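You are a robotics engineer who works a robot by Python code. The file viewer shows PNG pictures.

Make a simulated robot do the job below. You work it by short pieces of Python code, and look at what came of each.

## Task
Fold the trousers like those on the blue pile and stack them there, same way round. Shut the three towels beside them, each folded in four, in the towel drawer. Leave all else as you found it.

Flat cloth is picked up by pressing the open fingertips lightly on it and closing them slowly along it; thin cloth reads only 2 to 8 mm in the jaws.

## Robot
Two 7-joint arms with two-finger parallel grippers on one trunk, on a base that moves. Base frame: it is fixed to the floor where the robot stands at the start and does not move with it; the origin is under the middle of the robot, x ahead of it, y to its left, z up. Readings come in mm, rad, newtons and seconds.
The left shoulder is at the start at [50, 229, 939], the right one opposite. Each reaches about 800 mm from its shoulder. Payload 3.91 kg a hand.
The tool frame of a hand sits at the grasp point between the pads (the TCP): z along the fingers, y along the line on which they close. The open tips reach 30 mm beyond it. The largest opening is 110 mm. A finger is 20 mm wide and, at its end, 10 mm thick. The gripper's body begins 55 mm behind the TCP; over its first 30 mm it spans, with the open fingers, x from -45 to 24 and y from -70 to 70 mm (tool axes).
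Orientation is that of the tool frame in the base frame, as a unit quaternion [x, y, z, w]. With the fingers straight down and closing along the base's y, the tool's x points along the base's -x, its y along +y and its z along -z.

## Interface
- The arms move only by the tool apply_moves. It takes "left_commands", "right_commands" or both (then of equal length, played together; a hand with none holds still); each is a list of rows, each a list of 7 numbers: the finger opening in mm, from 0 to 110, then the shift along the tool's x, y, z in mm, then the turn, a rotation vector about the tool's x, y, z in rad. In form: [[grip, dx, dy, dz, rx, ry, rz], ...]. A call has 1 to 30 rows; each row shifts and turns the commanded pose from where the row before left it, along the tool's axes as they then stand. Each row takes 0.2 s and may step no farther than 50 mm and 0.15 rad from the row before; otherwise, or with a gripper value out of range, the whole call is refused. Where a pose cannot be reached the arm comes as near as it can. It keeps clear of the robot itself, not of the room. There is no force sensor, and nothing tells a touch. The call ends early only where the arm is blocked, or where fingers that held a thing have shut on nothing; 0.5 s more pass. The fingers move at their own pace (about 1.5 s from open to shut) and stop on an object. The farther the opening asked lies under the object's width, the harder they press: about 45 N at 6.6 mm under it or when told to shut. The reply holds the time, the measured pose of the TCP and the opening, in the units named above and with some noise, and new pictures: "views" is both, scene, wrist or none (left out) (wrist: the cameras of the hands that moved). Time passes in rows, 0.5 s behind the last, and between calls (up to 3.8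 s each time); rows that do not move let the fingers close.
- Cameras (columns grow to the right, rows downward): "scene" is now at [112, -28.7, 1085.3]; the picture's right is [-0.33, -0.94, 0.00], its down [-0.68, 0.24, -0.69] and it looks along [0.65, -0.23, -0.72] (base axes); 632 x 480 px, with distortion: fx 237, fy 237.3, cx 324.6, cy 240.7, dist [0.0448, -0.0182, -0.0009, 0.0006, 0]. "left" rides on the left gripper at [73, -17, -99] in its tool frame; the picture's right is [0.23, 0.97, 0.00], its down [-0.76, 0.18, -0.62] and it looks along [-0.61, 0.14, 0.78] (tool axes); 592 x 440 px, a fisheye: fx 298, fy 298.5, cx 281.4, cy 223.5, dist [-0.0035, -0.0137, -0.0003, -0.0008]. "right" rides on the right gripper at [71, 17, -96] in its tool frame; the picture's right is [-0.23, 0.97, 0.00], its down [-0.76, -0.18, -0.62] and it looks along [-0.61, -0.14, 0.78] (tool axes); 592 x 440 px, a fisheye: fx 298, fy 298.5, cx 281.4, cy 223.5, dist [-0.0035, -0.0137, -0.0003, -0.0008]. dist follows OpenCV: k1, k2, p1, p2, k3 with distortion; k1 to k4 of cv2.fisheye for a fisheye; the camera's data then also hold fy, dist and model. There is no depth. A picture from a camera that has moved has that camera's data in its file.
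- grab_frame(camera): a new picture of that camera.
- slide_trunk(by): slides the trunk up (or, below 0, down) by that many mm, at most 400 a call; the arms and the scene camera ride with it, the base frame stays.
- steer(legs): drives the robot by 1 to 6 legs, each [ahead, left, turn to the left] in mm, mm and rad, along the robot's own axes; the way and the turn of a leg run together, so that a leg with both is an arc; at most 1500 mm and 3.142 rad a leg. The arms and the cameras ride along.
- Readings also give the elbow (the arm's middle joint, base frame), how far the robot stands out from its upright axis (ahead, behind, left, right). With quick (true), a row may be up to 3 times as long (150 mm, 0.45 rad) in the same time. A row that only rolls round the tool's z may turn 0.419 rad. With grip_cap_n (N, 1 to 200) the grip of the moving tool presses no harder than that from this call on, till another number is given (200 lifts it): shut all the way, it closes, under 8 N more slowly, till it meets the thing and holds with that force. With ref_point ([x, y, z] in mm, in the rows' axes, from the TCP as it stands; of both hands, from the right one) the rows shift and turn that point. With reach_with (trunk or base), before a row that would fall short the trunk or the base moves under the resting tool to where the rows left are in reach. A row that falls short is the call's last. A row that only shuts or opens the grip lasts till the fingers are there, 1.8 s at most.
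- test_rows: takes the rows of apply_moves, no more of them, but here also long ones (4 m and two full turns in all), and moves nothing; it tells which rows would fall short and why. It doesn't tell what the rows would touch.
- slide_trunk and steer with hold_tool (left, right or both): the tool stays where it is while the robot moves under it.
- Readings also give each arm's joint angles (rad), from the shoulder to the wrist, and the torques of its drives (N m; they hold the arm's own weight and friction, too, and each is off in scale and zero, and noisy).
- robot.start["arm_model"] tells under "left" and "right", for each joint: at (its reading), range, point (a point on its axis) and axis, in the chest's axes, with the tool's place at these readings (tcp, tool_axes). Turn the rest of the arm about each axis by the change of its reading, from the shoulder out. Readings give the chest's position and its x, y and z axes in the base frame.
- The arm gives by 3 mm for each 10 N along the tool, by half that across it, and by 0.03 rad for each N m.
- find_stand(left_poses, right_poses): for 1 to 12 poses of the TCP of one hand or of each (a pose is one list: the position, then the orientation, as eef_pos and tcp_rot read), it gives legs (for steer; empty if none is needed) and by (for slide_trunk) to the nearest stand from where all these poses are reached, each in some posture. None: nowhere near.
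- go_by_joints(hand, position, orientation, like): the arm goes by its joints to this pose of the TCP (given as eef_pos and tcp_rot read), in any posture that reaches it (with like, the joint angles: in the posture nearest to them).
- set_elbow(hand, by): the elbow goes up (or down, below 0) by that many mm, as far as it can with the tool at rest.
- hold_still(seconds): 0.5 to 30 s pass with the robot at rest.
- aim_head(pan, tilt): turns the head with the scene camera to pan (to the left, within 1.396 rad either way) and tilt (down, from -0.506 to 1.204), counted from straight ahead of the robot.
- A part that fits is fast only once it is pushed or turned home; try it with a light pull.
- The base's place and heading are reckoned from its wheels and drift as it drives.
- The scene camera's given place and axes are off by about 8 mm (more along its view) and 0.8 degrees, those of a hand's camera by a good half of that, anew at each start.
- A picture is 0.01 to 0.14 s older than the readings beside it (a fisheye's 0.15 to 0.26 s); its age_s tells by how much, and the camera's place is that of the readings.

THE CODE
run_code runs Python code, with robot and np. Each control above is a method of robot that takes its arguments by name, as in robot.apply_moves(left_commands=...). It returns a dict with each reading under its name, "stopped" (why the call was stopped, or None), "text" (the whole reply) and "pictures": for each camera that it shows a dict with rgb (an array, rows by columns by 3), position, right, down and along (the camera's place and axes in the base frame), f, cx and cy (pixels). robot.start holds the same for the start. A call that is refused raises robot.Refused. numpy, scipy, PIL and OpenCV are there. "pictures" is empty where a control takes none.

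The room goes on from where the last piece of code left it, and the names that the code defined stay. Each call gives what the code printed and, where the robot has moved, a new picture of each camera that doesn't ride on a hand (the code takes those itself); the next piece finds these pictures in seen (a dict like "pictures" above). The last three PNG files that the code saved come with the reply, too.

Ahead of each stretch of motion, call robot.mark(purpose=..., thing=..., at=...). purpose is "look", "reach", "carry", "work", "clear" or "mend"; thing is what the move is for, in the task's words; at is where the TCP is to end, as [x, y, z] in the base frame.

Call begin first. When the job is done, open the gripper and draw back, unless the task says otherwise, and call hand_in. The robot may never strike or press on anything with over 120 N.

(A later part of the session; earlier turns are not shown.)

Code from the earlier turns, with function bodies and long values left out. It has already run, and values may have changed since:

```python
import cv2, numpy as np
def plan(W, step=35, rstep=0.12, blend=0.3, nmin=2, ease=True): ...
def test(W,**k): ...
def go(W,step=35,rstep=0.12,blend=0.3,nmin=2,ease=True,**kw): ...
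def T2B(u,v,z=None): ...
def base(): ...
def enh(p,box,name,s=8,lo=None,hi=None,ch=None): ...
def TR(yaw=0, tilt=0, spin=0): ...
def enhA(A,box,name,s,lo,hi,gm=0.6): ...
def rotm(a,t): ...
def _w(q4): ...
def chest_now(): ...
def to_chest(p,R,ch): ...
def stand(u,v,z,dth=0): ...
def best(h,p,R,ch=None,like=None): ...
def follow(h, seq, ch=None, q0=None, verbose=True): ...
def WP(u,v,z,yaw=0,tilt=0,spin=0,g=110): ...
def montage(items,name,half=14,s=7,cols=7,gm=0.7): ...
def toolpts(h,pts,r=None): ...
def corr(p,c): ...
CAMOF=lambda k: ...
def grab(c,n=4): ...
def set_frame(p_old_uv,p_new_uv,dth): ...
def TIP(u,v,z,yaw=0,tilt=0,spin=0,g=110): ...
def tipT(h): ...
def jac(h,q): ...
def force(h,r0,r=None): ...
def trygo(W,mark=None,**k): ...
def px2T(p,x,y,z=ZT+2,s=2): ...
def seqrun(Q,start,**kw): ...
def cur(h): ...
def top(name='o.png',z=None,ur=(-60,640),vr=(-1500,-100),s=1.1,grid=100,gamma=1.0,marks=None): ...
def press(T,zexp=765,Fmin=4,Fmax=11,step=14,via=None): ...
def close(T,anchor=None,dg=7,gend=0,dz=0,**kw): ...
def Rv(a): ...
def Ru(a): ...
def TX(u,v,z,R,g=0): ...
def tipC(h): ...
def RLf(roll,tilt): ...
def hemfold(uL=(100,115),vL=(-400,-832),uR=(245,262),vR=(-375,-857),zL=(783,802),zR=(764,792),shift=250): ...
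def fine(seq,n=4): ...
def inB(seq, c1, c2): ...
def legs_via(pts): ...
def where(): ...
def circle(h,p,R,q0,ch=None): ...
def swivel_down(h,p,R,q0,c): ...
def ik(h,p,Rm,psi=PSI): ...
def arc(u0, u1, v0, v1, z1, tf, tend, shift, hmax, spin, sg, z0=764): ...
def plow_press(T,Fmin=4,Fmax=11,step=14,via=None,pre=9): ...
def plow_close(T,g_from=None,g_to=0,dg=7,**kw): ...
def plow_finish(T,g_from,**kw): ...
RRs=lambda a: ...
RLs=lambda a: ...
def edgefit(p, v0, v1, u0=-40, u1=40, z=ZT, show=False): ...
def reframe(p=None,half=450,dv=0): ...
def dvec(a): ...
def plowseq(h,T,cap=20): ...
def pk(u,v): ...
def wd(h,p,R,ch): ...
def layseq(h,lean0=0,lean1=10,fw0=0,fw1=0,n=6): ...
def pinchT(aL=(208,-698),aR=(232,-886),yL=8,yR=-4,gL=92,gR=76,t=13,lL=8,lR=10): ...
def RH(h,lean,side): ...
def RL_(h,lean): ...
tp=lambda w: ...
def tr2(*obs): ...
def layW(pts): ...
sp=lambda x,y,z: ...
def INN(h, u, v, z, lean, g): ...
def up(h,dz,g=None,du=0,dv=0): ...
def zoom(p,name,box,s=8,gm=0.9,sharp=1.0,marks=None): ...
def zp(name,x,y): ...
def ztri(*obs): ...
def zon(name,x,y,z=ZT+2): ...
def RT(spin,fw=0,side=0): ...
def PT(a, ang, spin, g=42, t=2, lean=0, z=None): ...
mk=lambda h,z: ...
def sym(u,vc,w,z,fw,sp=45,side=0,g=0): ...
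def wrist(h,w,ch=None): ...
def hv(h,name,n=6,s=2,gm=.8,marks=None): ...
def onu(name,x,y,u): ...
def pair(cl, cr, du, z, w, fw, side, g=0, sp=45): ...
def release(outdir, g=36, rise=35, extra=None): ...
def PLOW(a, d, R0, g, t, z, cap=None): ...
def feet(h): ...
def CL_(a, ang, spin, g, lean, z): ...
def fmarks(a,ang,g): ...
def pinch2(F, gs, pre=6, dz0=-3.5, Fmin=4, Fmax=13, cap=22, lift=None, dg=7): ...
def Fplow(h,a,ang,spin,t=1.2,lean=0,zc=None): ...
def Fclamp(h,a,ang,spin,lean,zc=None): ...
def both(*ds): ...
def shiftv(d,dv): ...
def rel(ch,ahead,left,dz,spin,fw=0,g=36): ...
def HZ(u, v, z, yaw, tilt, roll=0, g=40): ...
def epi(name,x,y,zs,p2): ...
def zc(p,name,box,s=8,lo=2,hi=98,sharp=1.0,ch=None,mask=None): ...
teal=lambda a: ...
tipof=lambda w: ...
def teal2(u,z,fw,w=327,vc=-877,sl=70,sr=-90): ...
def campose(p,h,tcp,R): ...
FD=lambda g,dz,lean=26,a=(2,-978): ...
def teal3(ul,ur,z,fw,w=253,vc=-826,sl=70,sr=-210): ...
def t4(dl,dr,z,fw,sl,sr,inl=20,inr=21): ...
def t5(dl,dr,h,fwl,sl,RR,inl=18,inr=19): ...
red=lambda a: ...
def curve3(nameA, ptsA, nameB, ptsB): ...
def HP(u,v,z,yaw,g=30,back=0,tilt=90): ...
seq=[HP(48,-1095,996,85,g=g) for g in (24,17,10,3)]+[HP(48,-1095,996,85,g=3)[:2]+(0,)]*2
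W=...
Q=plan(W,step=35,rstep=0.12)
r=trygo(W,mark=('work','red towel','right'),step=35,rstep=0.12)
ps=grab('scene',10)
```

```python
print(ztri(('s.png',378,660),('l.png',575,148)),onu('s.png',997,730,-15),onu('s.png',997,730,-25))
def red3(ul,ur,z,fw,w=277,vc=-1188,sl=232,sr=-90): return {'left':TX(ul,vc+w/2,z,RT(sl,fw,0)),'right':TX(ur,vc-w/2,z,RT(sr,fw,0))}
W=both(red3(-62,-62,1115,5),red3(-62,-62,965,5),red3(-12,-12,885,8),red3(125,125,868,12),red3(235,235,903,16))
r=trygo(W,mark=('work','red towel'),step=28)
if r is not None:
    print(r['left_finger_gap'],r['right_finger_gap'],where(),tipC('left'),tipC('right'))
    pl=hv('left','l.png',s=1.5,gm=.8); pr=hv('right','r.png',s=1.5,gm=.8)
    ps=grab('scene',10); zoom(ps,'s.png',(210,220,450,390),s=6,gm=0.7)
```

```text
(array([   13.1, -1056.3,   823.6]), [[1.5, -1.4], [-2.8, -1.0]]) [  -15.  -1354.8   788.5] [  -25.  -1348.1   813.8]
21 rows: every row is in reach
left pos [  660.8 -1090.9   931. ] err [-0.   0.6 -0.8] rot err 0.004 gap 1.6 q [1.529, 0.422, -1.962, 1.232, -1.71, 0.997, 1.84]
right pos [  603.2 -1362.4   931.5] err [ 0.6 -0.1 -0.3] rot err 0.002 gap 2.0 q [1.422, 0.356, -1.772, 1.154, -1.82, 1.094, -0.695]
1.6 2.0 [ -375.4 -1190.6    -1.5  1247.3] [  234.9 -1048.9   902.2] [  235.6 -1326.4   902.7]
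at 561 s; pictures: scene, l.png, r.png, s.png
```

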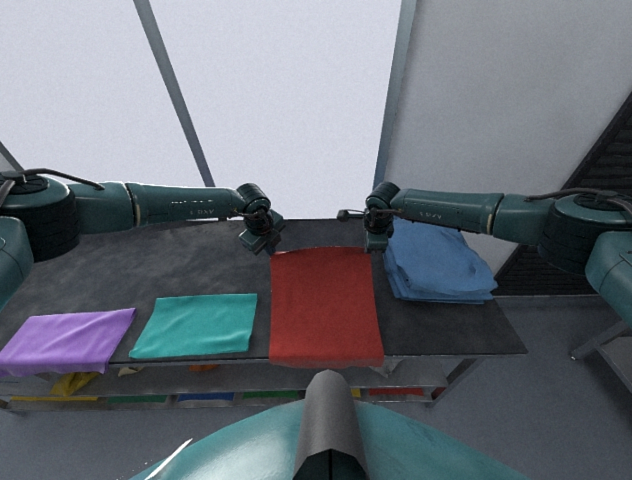

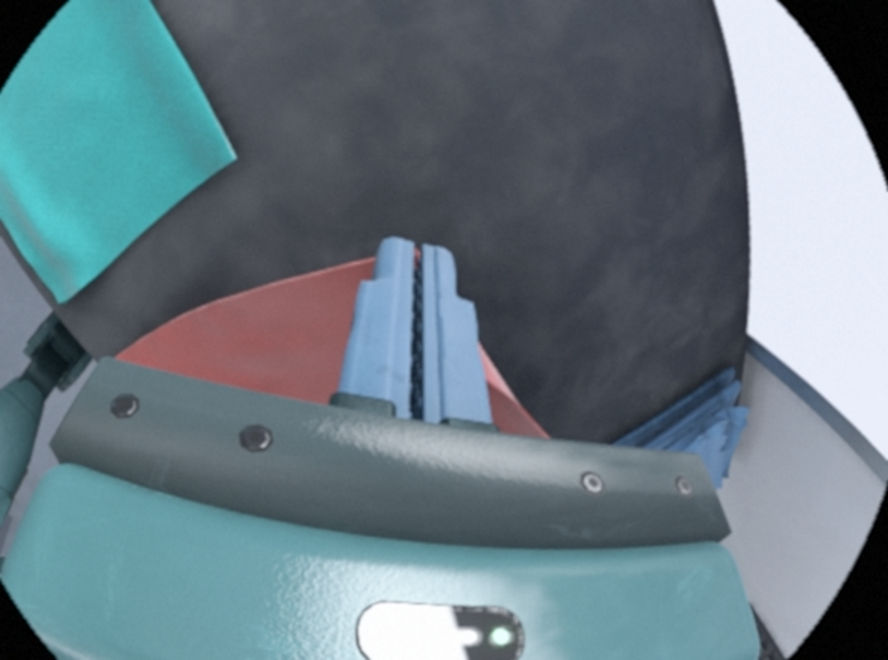

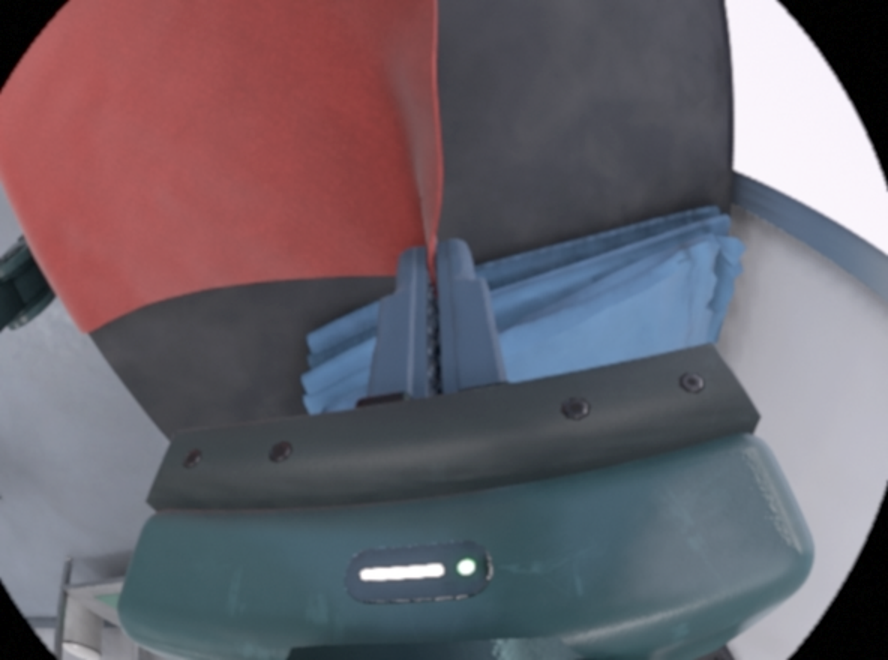

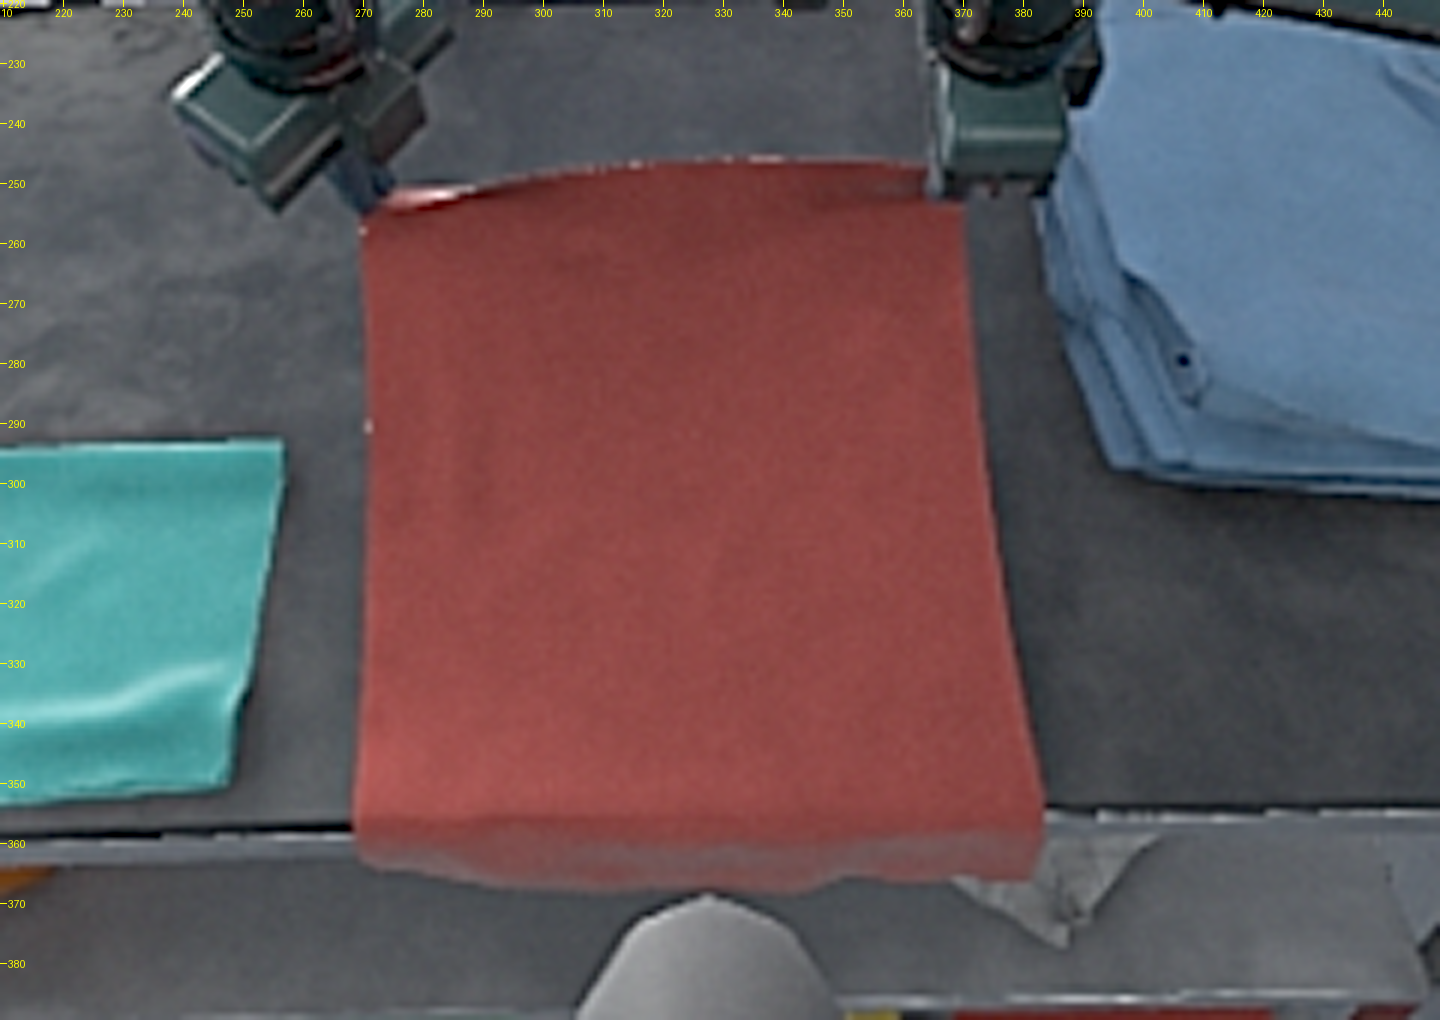

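```python
print(zon('s.png',355,828,763),zon('s.png',1044,815,763))
for u in (-6,-12,-18): print(onu('s.png',362,862,u),onu('s.png',1033,880,u))
r=trygo(both(red3(262,262,862,17),red3(286,286,818,18)),mark=('work','red towel'),step=16)
ps=grab('scene',12); zoom(ps,'s.png',(240,310,420,390),s=8,gm=0.7)
pr=hv('right','r.png',s=1.5,gm=.8)
```

```text
[   -4.2 -1054.7   763. ] [   -5.1 -1347.3   763. ]
[   -6.  -1053.1   731.7] [   -6.  -1353.1   694.1]
[  -12.  -1056.5   747.6] [  -12.  -1349.3   710.9]
[  -18.  -1059.9   763.5] [  -18.  -1345.4   727.7]
8 rows: every row is in reach
left pos [  709.4 -1100.7   845.1] err [-0.3  1.3 -1.4] rot err 0.004 gap 1.6 q [1.288, 0.187, -1.902, 0.665, -1.642, 0.852, 1.536]
right pos [  651.9 -1372.4   846.1] err [ 0.4  0.4 -0.4] rot err 0.005 gap 2.0 q [1.227, 0.065, -1.726, 0.501, -1.752, 0.908, -1.042]
at 563 s; pictures: scene, s.png, r.png
```

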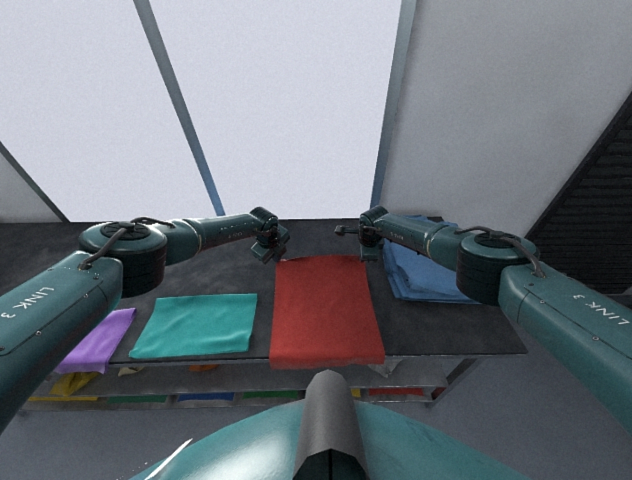

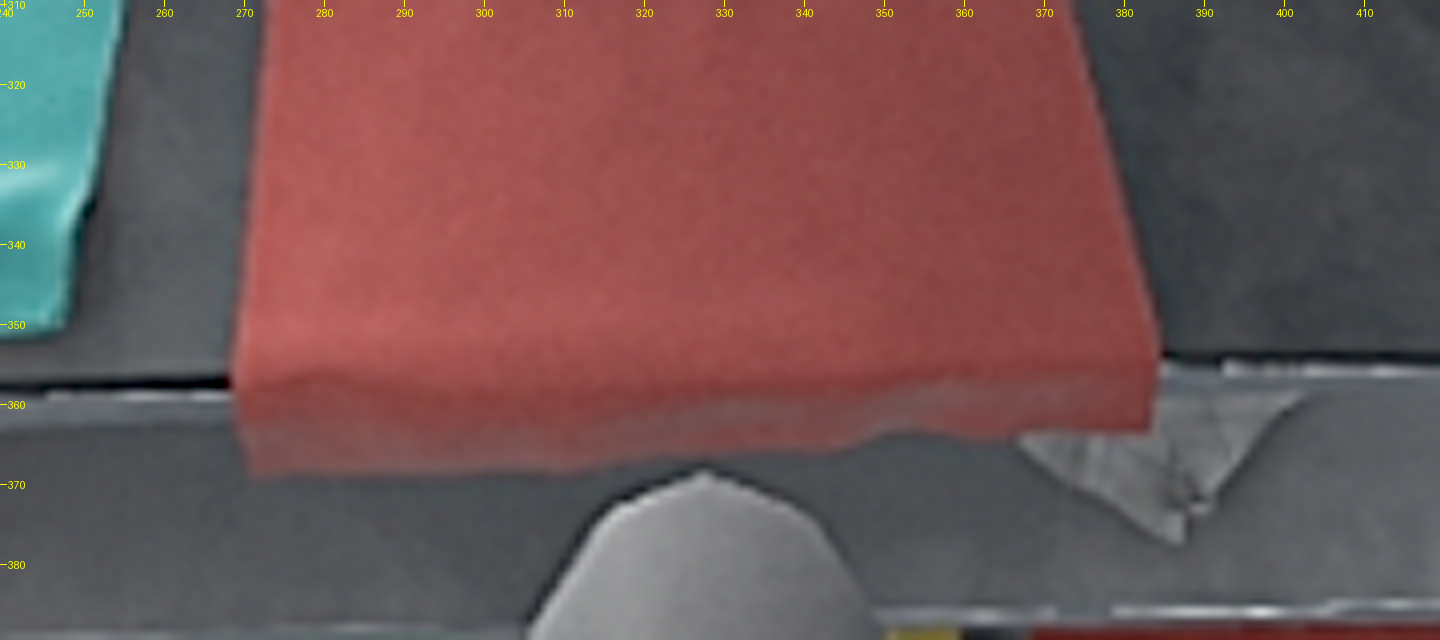

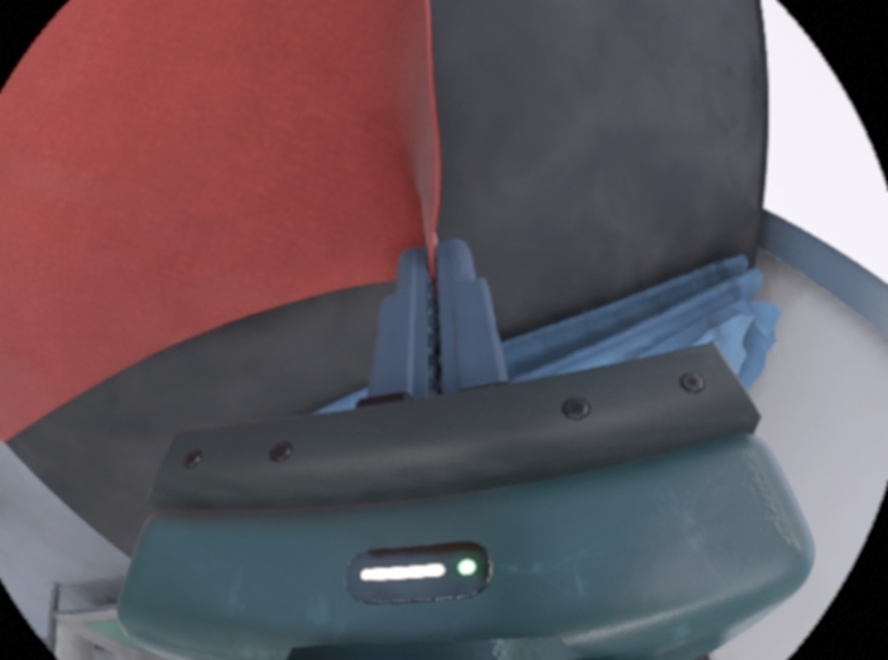

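```python
print(zon('s.png',231,380,763),zon('s.png',1161,355,763))
for u in (-10,-14,-18,-22): print(onu('s.png',250,478,u),onu('s.png',1150,432,u))
```

```text
[   -3.  -1053.8   763. ] [   -1.6 -1350.9   763. ]
[  -10.  -1051.4   701.4] [  -10.  -1351.9   723.4]
[  -14.  -1053.8   712.7] [  -14.  -1349.4   734.3]
[  -18.  -1056.1   723.9] [  -18.  -1346.8   745.2]
[  -22.  -1058.5   735.2] [  -22.  -1344.2   756.1]
at 563 s; pictures: none, as the robot has not moved
```

```python
r=trygo(both(red3(312,299,816,27)),mark=('work','red towel'),step=9,rstep=0.06)
ps=grab('scene',12); zoom(ps,'s.png',(240,310,420,390),s=8,gm=0.7)
```

```text
4 rows: every row is in reach
left pos [  731.  -1106.1   842.1] err [ 0.1  0.4 -0.6] rot err 0.003 gap 1.6 q [1.276, 0.176, -1.953, 0.66, -1.768, 0.695, 1.667]
right pos [  660.7 -1374.9   842.6] err [ 0.7 -0.3 -0.1] rot err 0.006 gap 2.0 q [1.229, 0.134, -1.808, 0.661, -1.913, 0.752, -0.824]
at 565 s; pictures: scene, s.png
```

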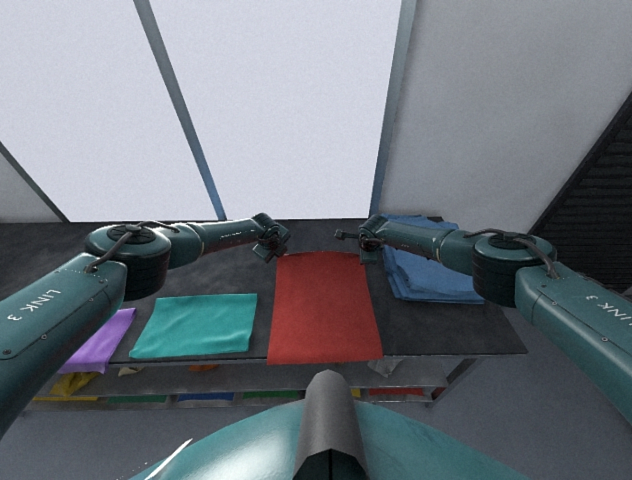

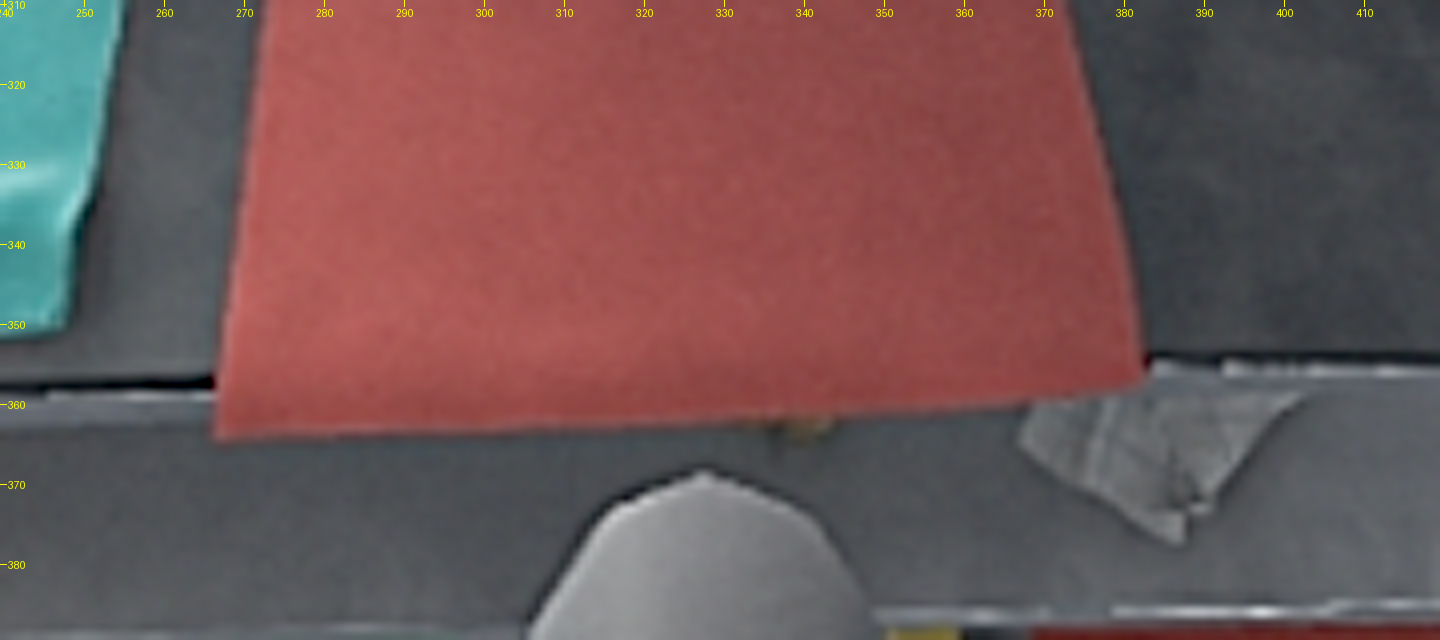

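```python
CL=zon('s.png',214,441,759)[:2]; CR=zon('s.png',1146,382,761)[:2]; print(CL,CR,np.linalg.norm(CL-CR))
def r6(dl,dr,hl,hr,fwl,fwr,inl=10,inr=4): 
    return {'left':TX(CL[0]+dl,CL[1]-inl,762+hl,RT(233,fwl,0)),'right':TX(CR[0]+dr,CR[1]+inr,762+hr,RT(-90,fwr,0))}
W=both(r6(265,250,118,112,18,18,4,16),r6(192,188,158,146,10,14,7,10),r6(112,116,140,130,4,24,9,6),r6(55,63,88,84,0,36),r6(24,34,34,34,0,44))
r=trygo(W,mark=('work','red towel'),step=24,rstep=0.1)
if r is not None:
    print(tipC('left'),tipC('right'))
    pl=hv('left','l.png',s=2,gm=.8); pr=hv('right','r.png',s=2,gm=.8)
    ps=grab('scene',8); zoom(ps,'s.png',(220,270,440,390),s=6,gm=0.8)
```

```text
[  -19.4 -1050.4] [   -8.9 -1344.9] 294.6871222160887
18 rows: right hand would fall short: row 16, 17, 18 (row 16: joint 3, 5 at its end (1 is at the shoulder); short by 9.0 mm and 0.017 rad; another posture of the arm reaches the last pose; with reach_with the robot looks for a place from which the rows are in reach)
NOT MOVED
at 565 s; pictures: scene
```

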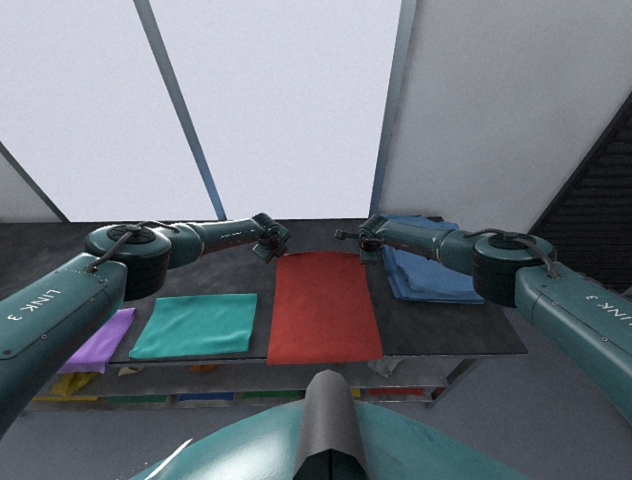

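```python
W=both(r6(265,250,118,112,18,18,4,16),r6(192,188,158,146,10,14,7,10),r6(112,116,140,130,4,18,9,6),r6(55,63,88,84,0,22),r6(24,34,34,34,0,25))
r=trygo(W,mark=('work','red towel'),step=24,rstep=0.1)
if r is not None:
    print(tipC('left'),tipC('right'))
    pl=hv('left','l.png',s=2,gm=.8); pr=hv('right','r.png',s=2,gm=.8)
    ps=grab('scene',8); zoom(ps,'s.png',(220,270,440,390),s=6,gm=0.8)
```

```text
17 rows: every row is in reach
left pos [  441.4 -1054.5   825.8] err [ 0.1  1.  -0.2] rot err 0.005 gap 1.6 q [1.408, 0.541, -2.162, 1.792, -1.913, 0.962, 2.349]
right pos [  390.1 -1330.6   823. ] err [ 0.   0.8 -0.2] rot err 0.004 gap 2.0 q [1.192, 0.646, -2.039, 1.95, -2.66, 1.11, 0.161]
[    4.5 -1059.3   795.8] [   24.9 -1340.1   795.8]
at 569 s; pictures: scene, l.png, r.png, s.png
```

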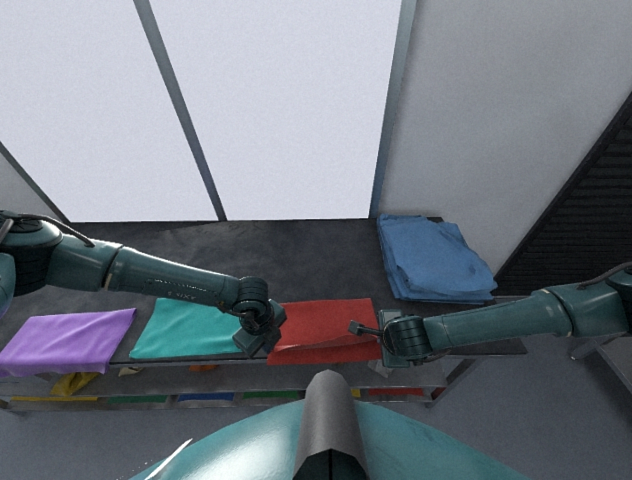

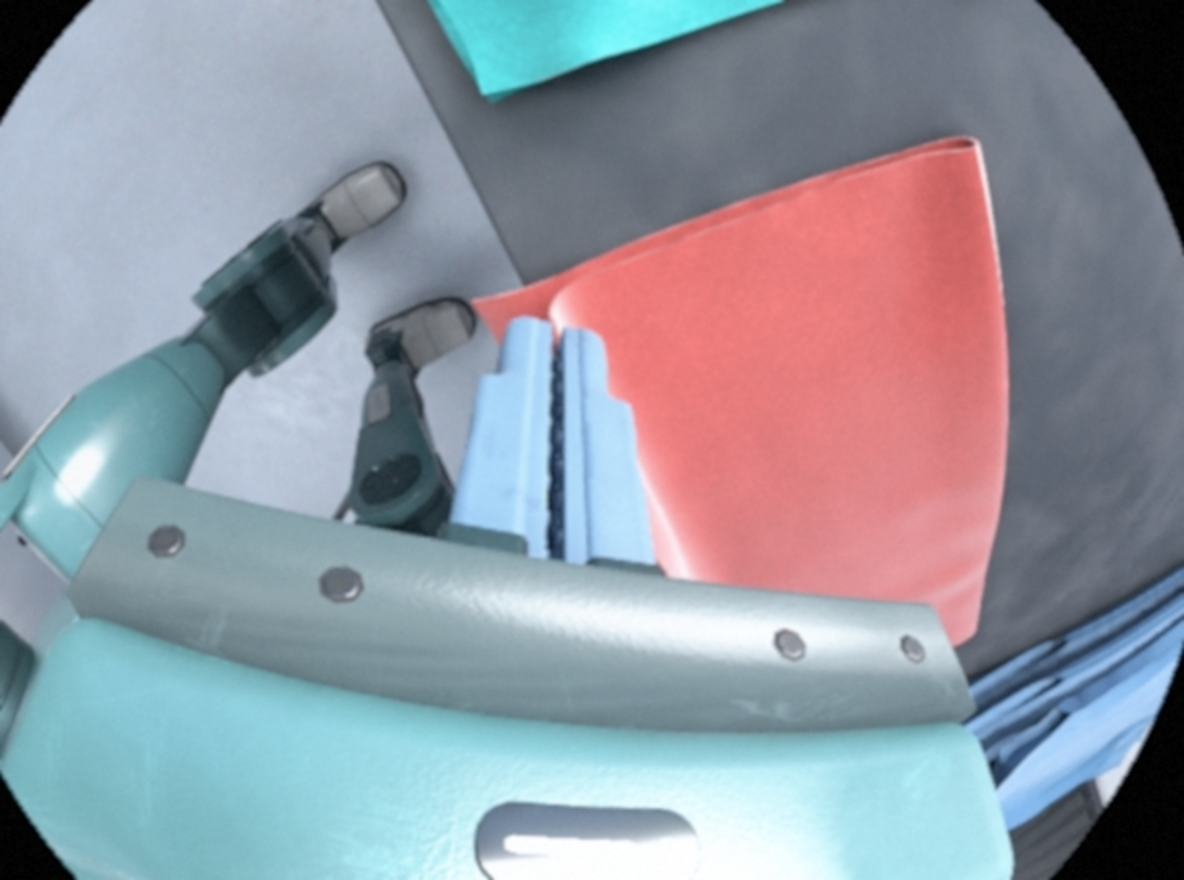

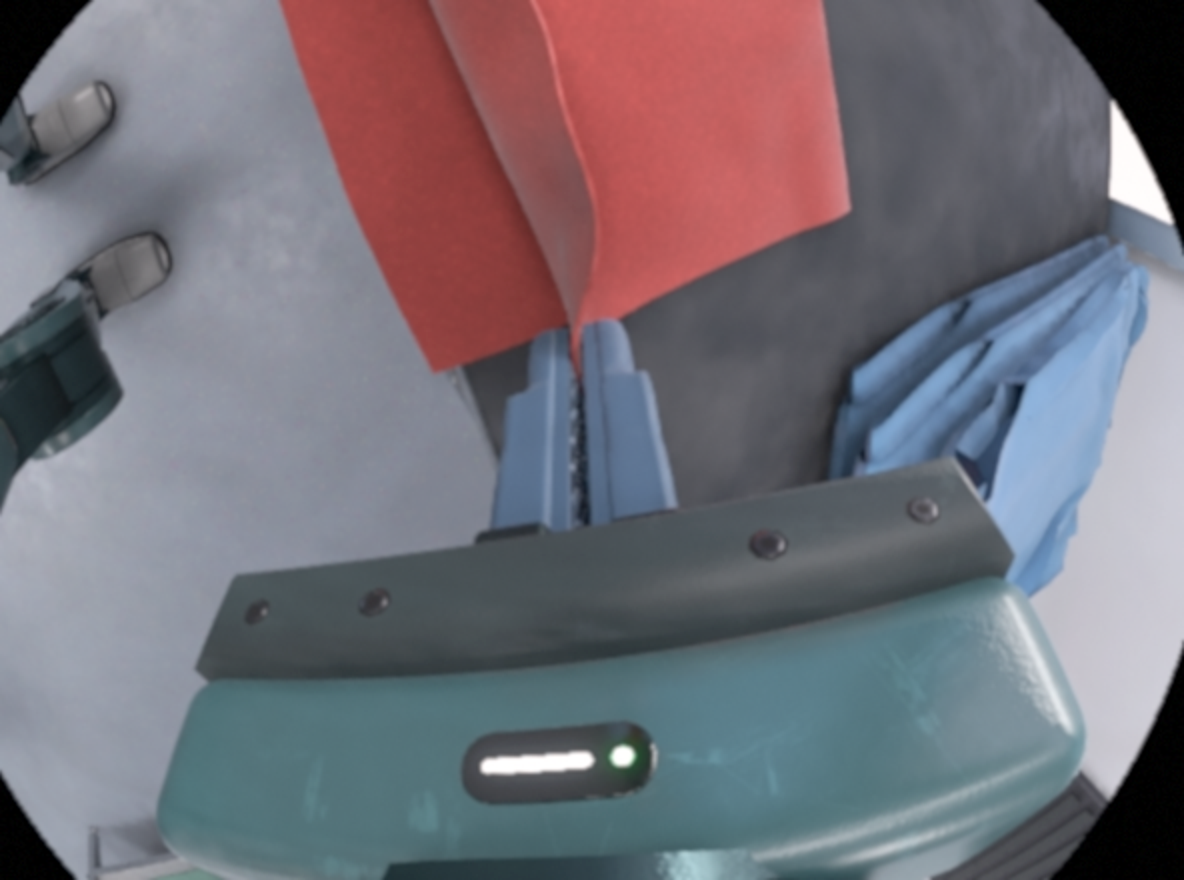

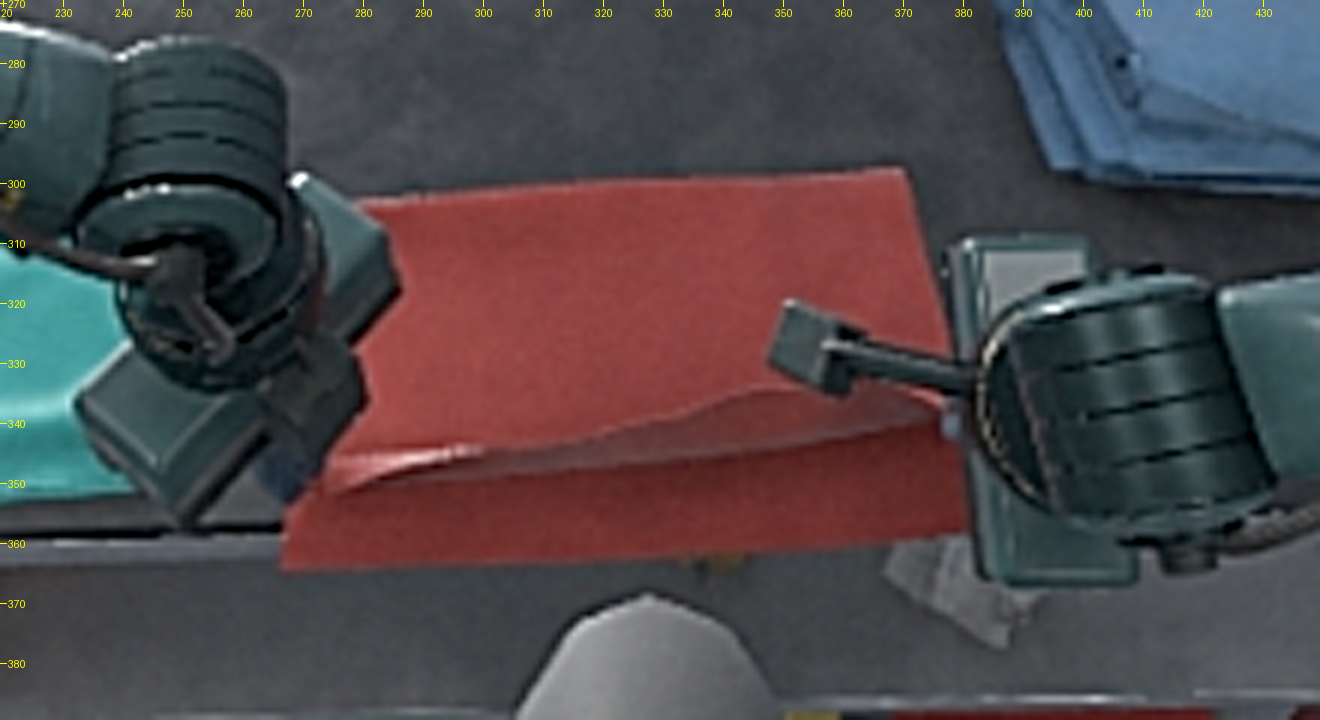

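```python
print('corners',ztri(('s.png',281,572),('l.png',470,301)),zon('r.png',435,373,761),'fold',zon('l.png',978,140,767),zon('r.png',852,210,767))
for fw,side in [(50,15),(55,25),(45,20),(60,30)]:
    W={'left':[TX(CL[0]+18,CL[1]-8,785,RT(235,15,-10))],'right':[TX(CR[0]+27,CR[1]+3,785,RT(-90,fw,side))]}
    print(fw,side,end=' '); test(W,step=14,rstep=0.1)
```

```text
corners (array([  -18. , -1049.6,   755.3]), [[0.0, -0.0], [-0.1, -0.0]]) [   -9.9 -1343.4   761. ] fold [  148.9 -1047.6   767. ] [  162.1 -1341.9   767. ]
50 15 7 rows: right hand would fall short: row 3, 4, 5, 6 (row 3: joint 5 at its end (1 is at the shoulder); short by 5.0 mm and 0.087 rad; another posture of the arm reaches the last pose; with reach_with the robot looks for a place from which the rows are in reach)
55 25 8 rows: right hand would fall short: row 3, 4, 5, 6, 7 (row 3: joint 5 at its end (1 is at the shoulder); short by 4.0 mm and 0.105 rad; another posture of the arm reaches the last pose; with reach_with the robot looks for a place from which the rows are in reach)
45 20 6 rows: right hand would fall short: row 3, 4, 5 (row 3: joint 5 at its end (1 is at the shoulder); short by 6.0 mm and 0.105 rad; another posture of the arm reaches the last pose; with reach_with the robot looks for a place from which the rows are in reach)
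60 30 9 rows: right hand would fall short: row 3, 4, 5, 6, 7, 8, 9 (row 3: joint 5 at its end (1 is at the shoulder); short by 4.0 mm and 0.105 rad; another posture of the arm reaches the last pose; with reach_with the robot looks for a place from which the rows are in reach)
at 569 s; pictures: scene
```

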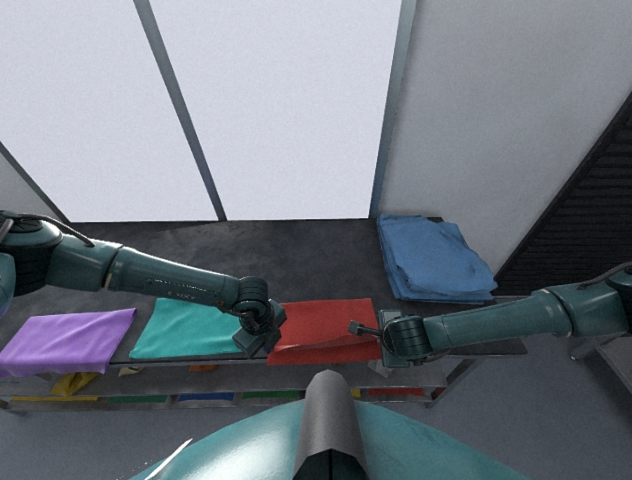

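```python
CL=np.array([-19,-1049.6]); CR=np.array([-9.9,-1343.4])
W={'left':[TX(CL[0]+17,CL[1]-8,785,RT(228,14,-10))],'right':[TX(CR[0]+26,CR[1]+3,785,RT(-52,27,0))]}
r=trygo(W,mark=('work','red towel'),step=14,rstep=0.1)
if r is not None:
    print(tipC('left'),tipC('right'))
    pl=hv('left','l.png',s=1.5,gm=.8); pr=hv('right','r.png',s=1.5,gm=.8)
    ps=grab('scene',8); zoom(ps,'s.png',(220,270,440,390),s=6,gm=0.8)
```

```text
8 rows: every row is in reach
left pos [  429.8 -1043.9   813.6] err [ 0.2  0.9 -0.1] rot err 0.005 gap 1.6 q [1.222, 0.75, -2.07, 1.962, -2.456, 0.859, 2.463]
right pos [  381.1 -1328.4   811.5] err [ 0.6  0.4 -0.2] rot err 0.003 gap 2.0 q [1.309, 0.557, -2.258, 1.953, -2.737, 1.059, -0.274]
[   -2.  -1056.6   784.9] [   16.6 -1339.8   784.8]
at 571 s; pictures: scene, l.png, r.png, s.png
```

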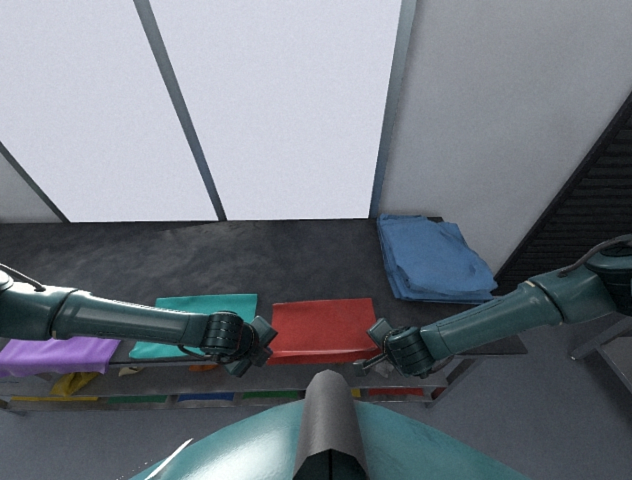

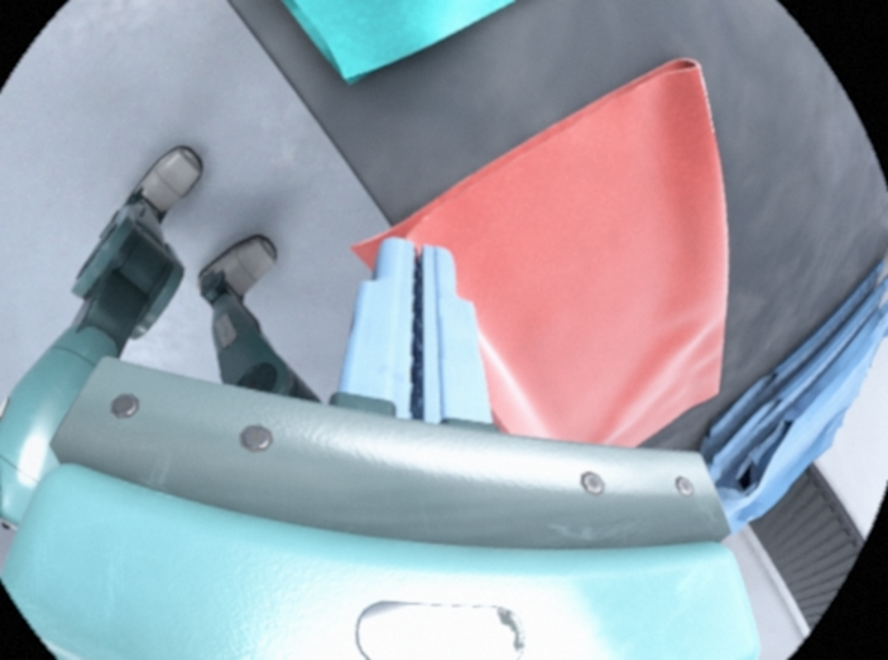

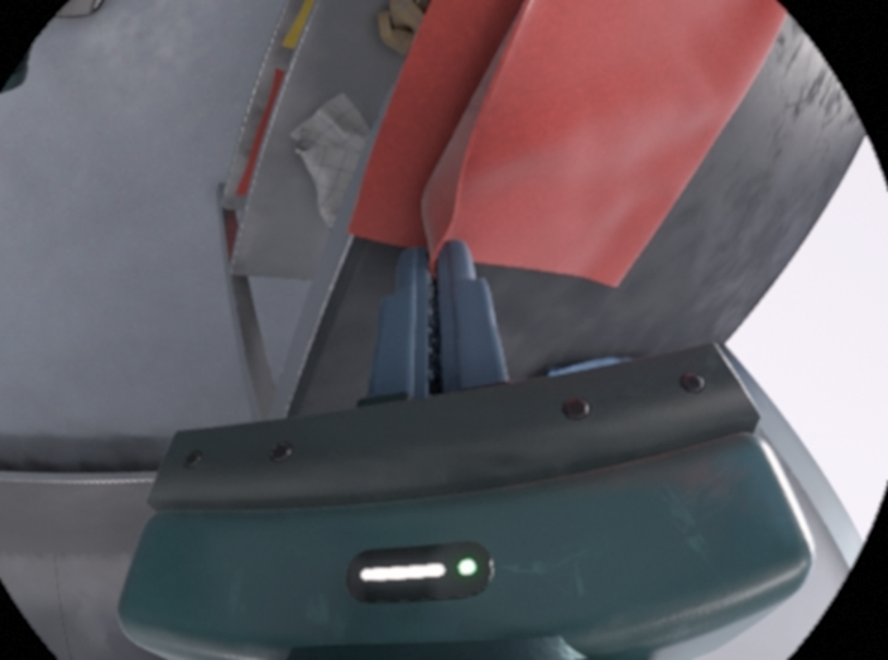

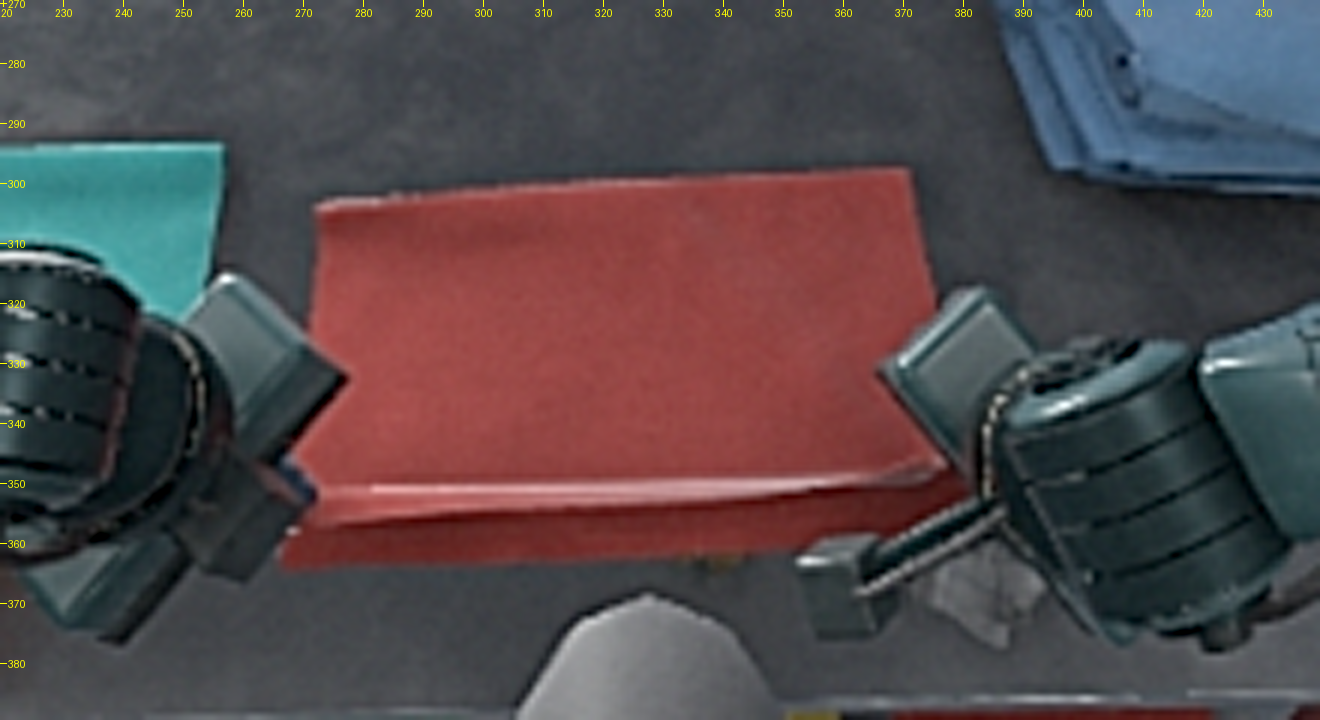

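```python
Wf={'left':TX(CL[0]+14,CL[1]-9,769,RT(228,14,-10)),'right':TX(CR[0]+23,CR[1]+3,772,RT(-52,27,0))}
r=trygo(both(Wf),mark=('work','red towel'),step=12)
if r is not None:
    W=release({'left':138,'right':218},g=30,rise=50)
    sh=lambda w,du,dv,dz,g=None:(w[0]+np.r_[T2B(du,dv)-T2B(0,0),dz],w[1],g or w[2])
    W['right'][0]=sh(W['right'][0],0,0,3)
    robot.mark(purpose='clear',thing='red towel',at=[float(x) for x in W['left'][-1][0]])
    r=go({h:W[h][:1] for h in W},step=5,ease=False,verbose=False)
    W2={'left':[sh(W['left'][0],-12,6,3),sh(W['left'][0],-15,10,75,36)],'right':[sh(W['right'][0],-20,-2,2),TX(-15,-1365,850,RT(-65,15,0),36)]}
    r=trygo(W2,step=20)
    pl=hv('left','l.png',s=1.5,gm=.8); pr=hv('right','r.png',s=1.5,gm=.8)
    ps=grab('scene',8); zoom(ps,'s.png',(220,270,440,390),s=6,gm=0.8)
```

```text
3 rows: every row is in reach
left pos [  428.9 -1045.    801.2] err [2.5 0.1 3.5] rot err 0.008 gap 1.6 q [1.182, 0.737, -2.063, 1.929, -2.498, 0.845, 2.475]
right pos [  379.5 -1327.3   800.3] err [2.  0.9 1.6] rot err 0.009 gap 2.0 q [1.274, 0.548, -2.258, 1.923, -2.775, 1.051, -0.258]
6 rows: every row is in reach
left pos [  405.8 -1020.    874.1] err [ 0.1  0.9 -0.1] rot err 0.006 gap 36.7 q [1.325, 0.906, -2.065, 2.211, -2.423, 0.97, 2.45]
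right pos [  350.5 -1347.1   878.7] err [-0.1  0.5 -0.3] rot err 0.006 gap 36.3 q [1.457, 0.75, -2.157, 2.152, -2.346, 1.084, -0.344]
at 575 s; pictures: scene, l.png, r.png, s.png
```

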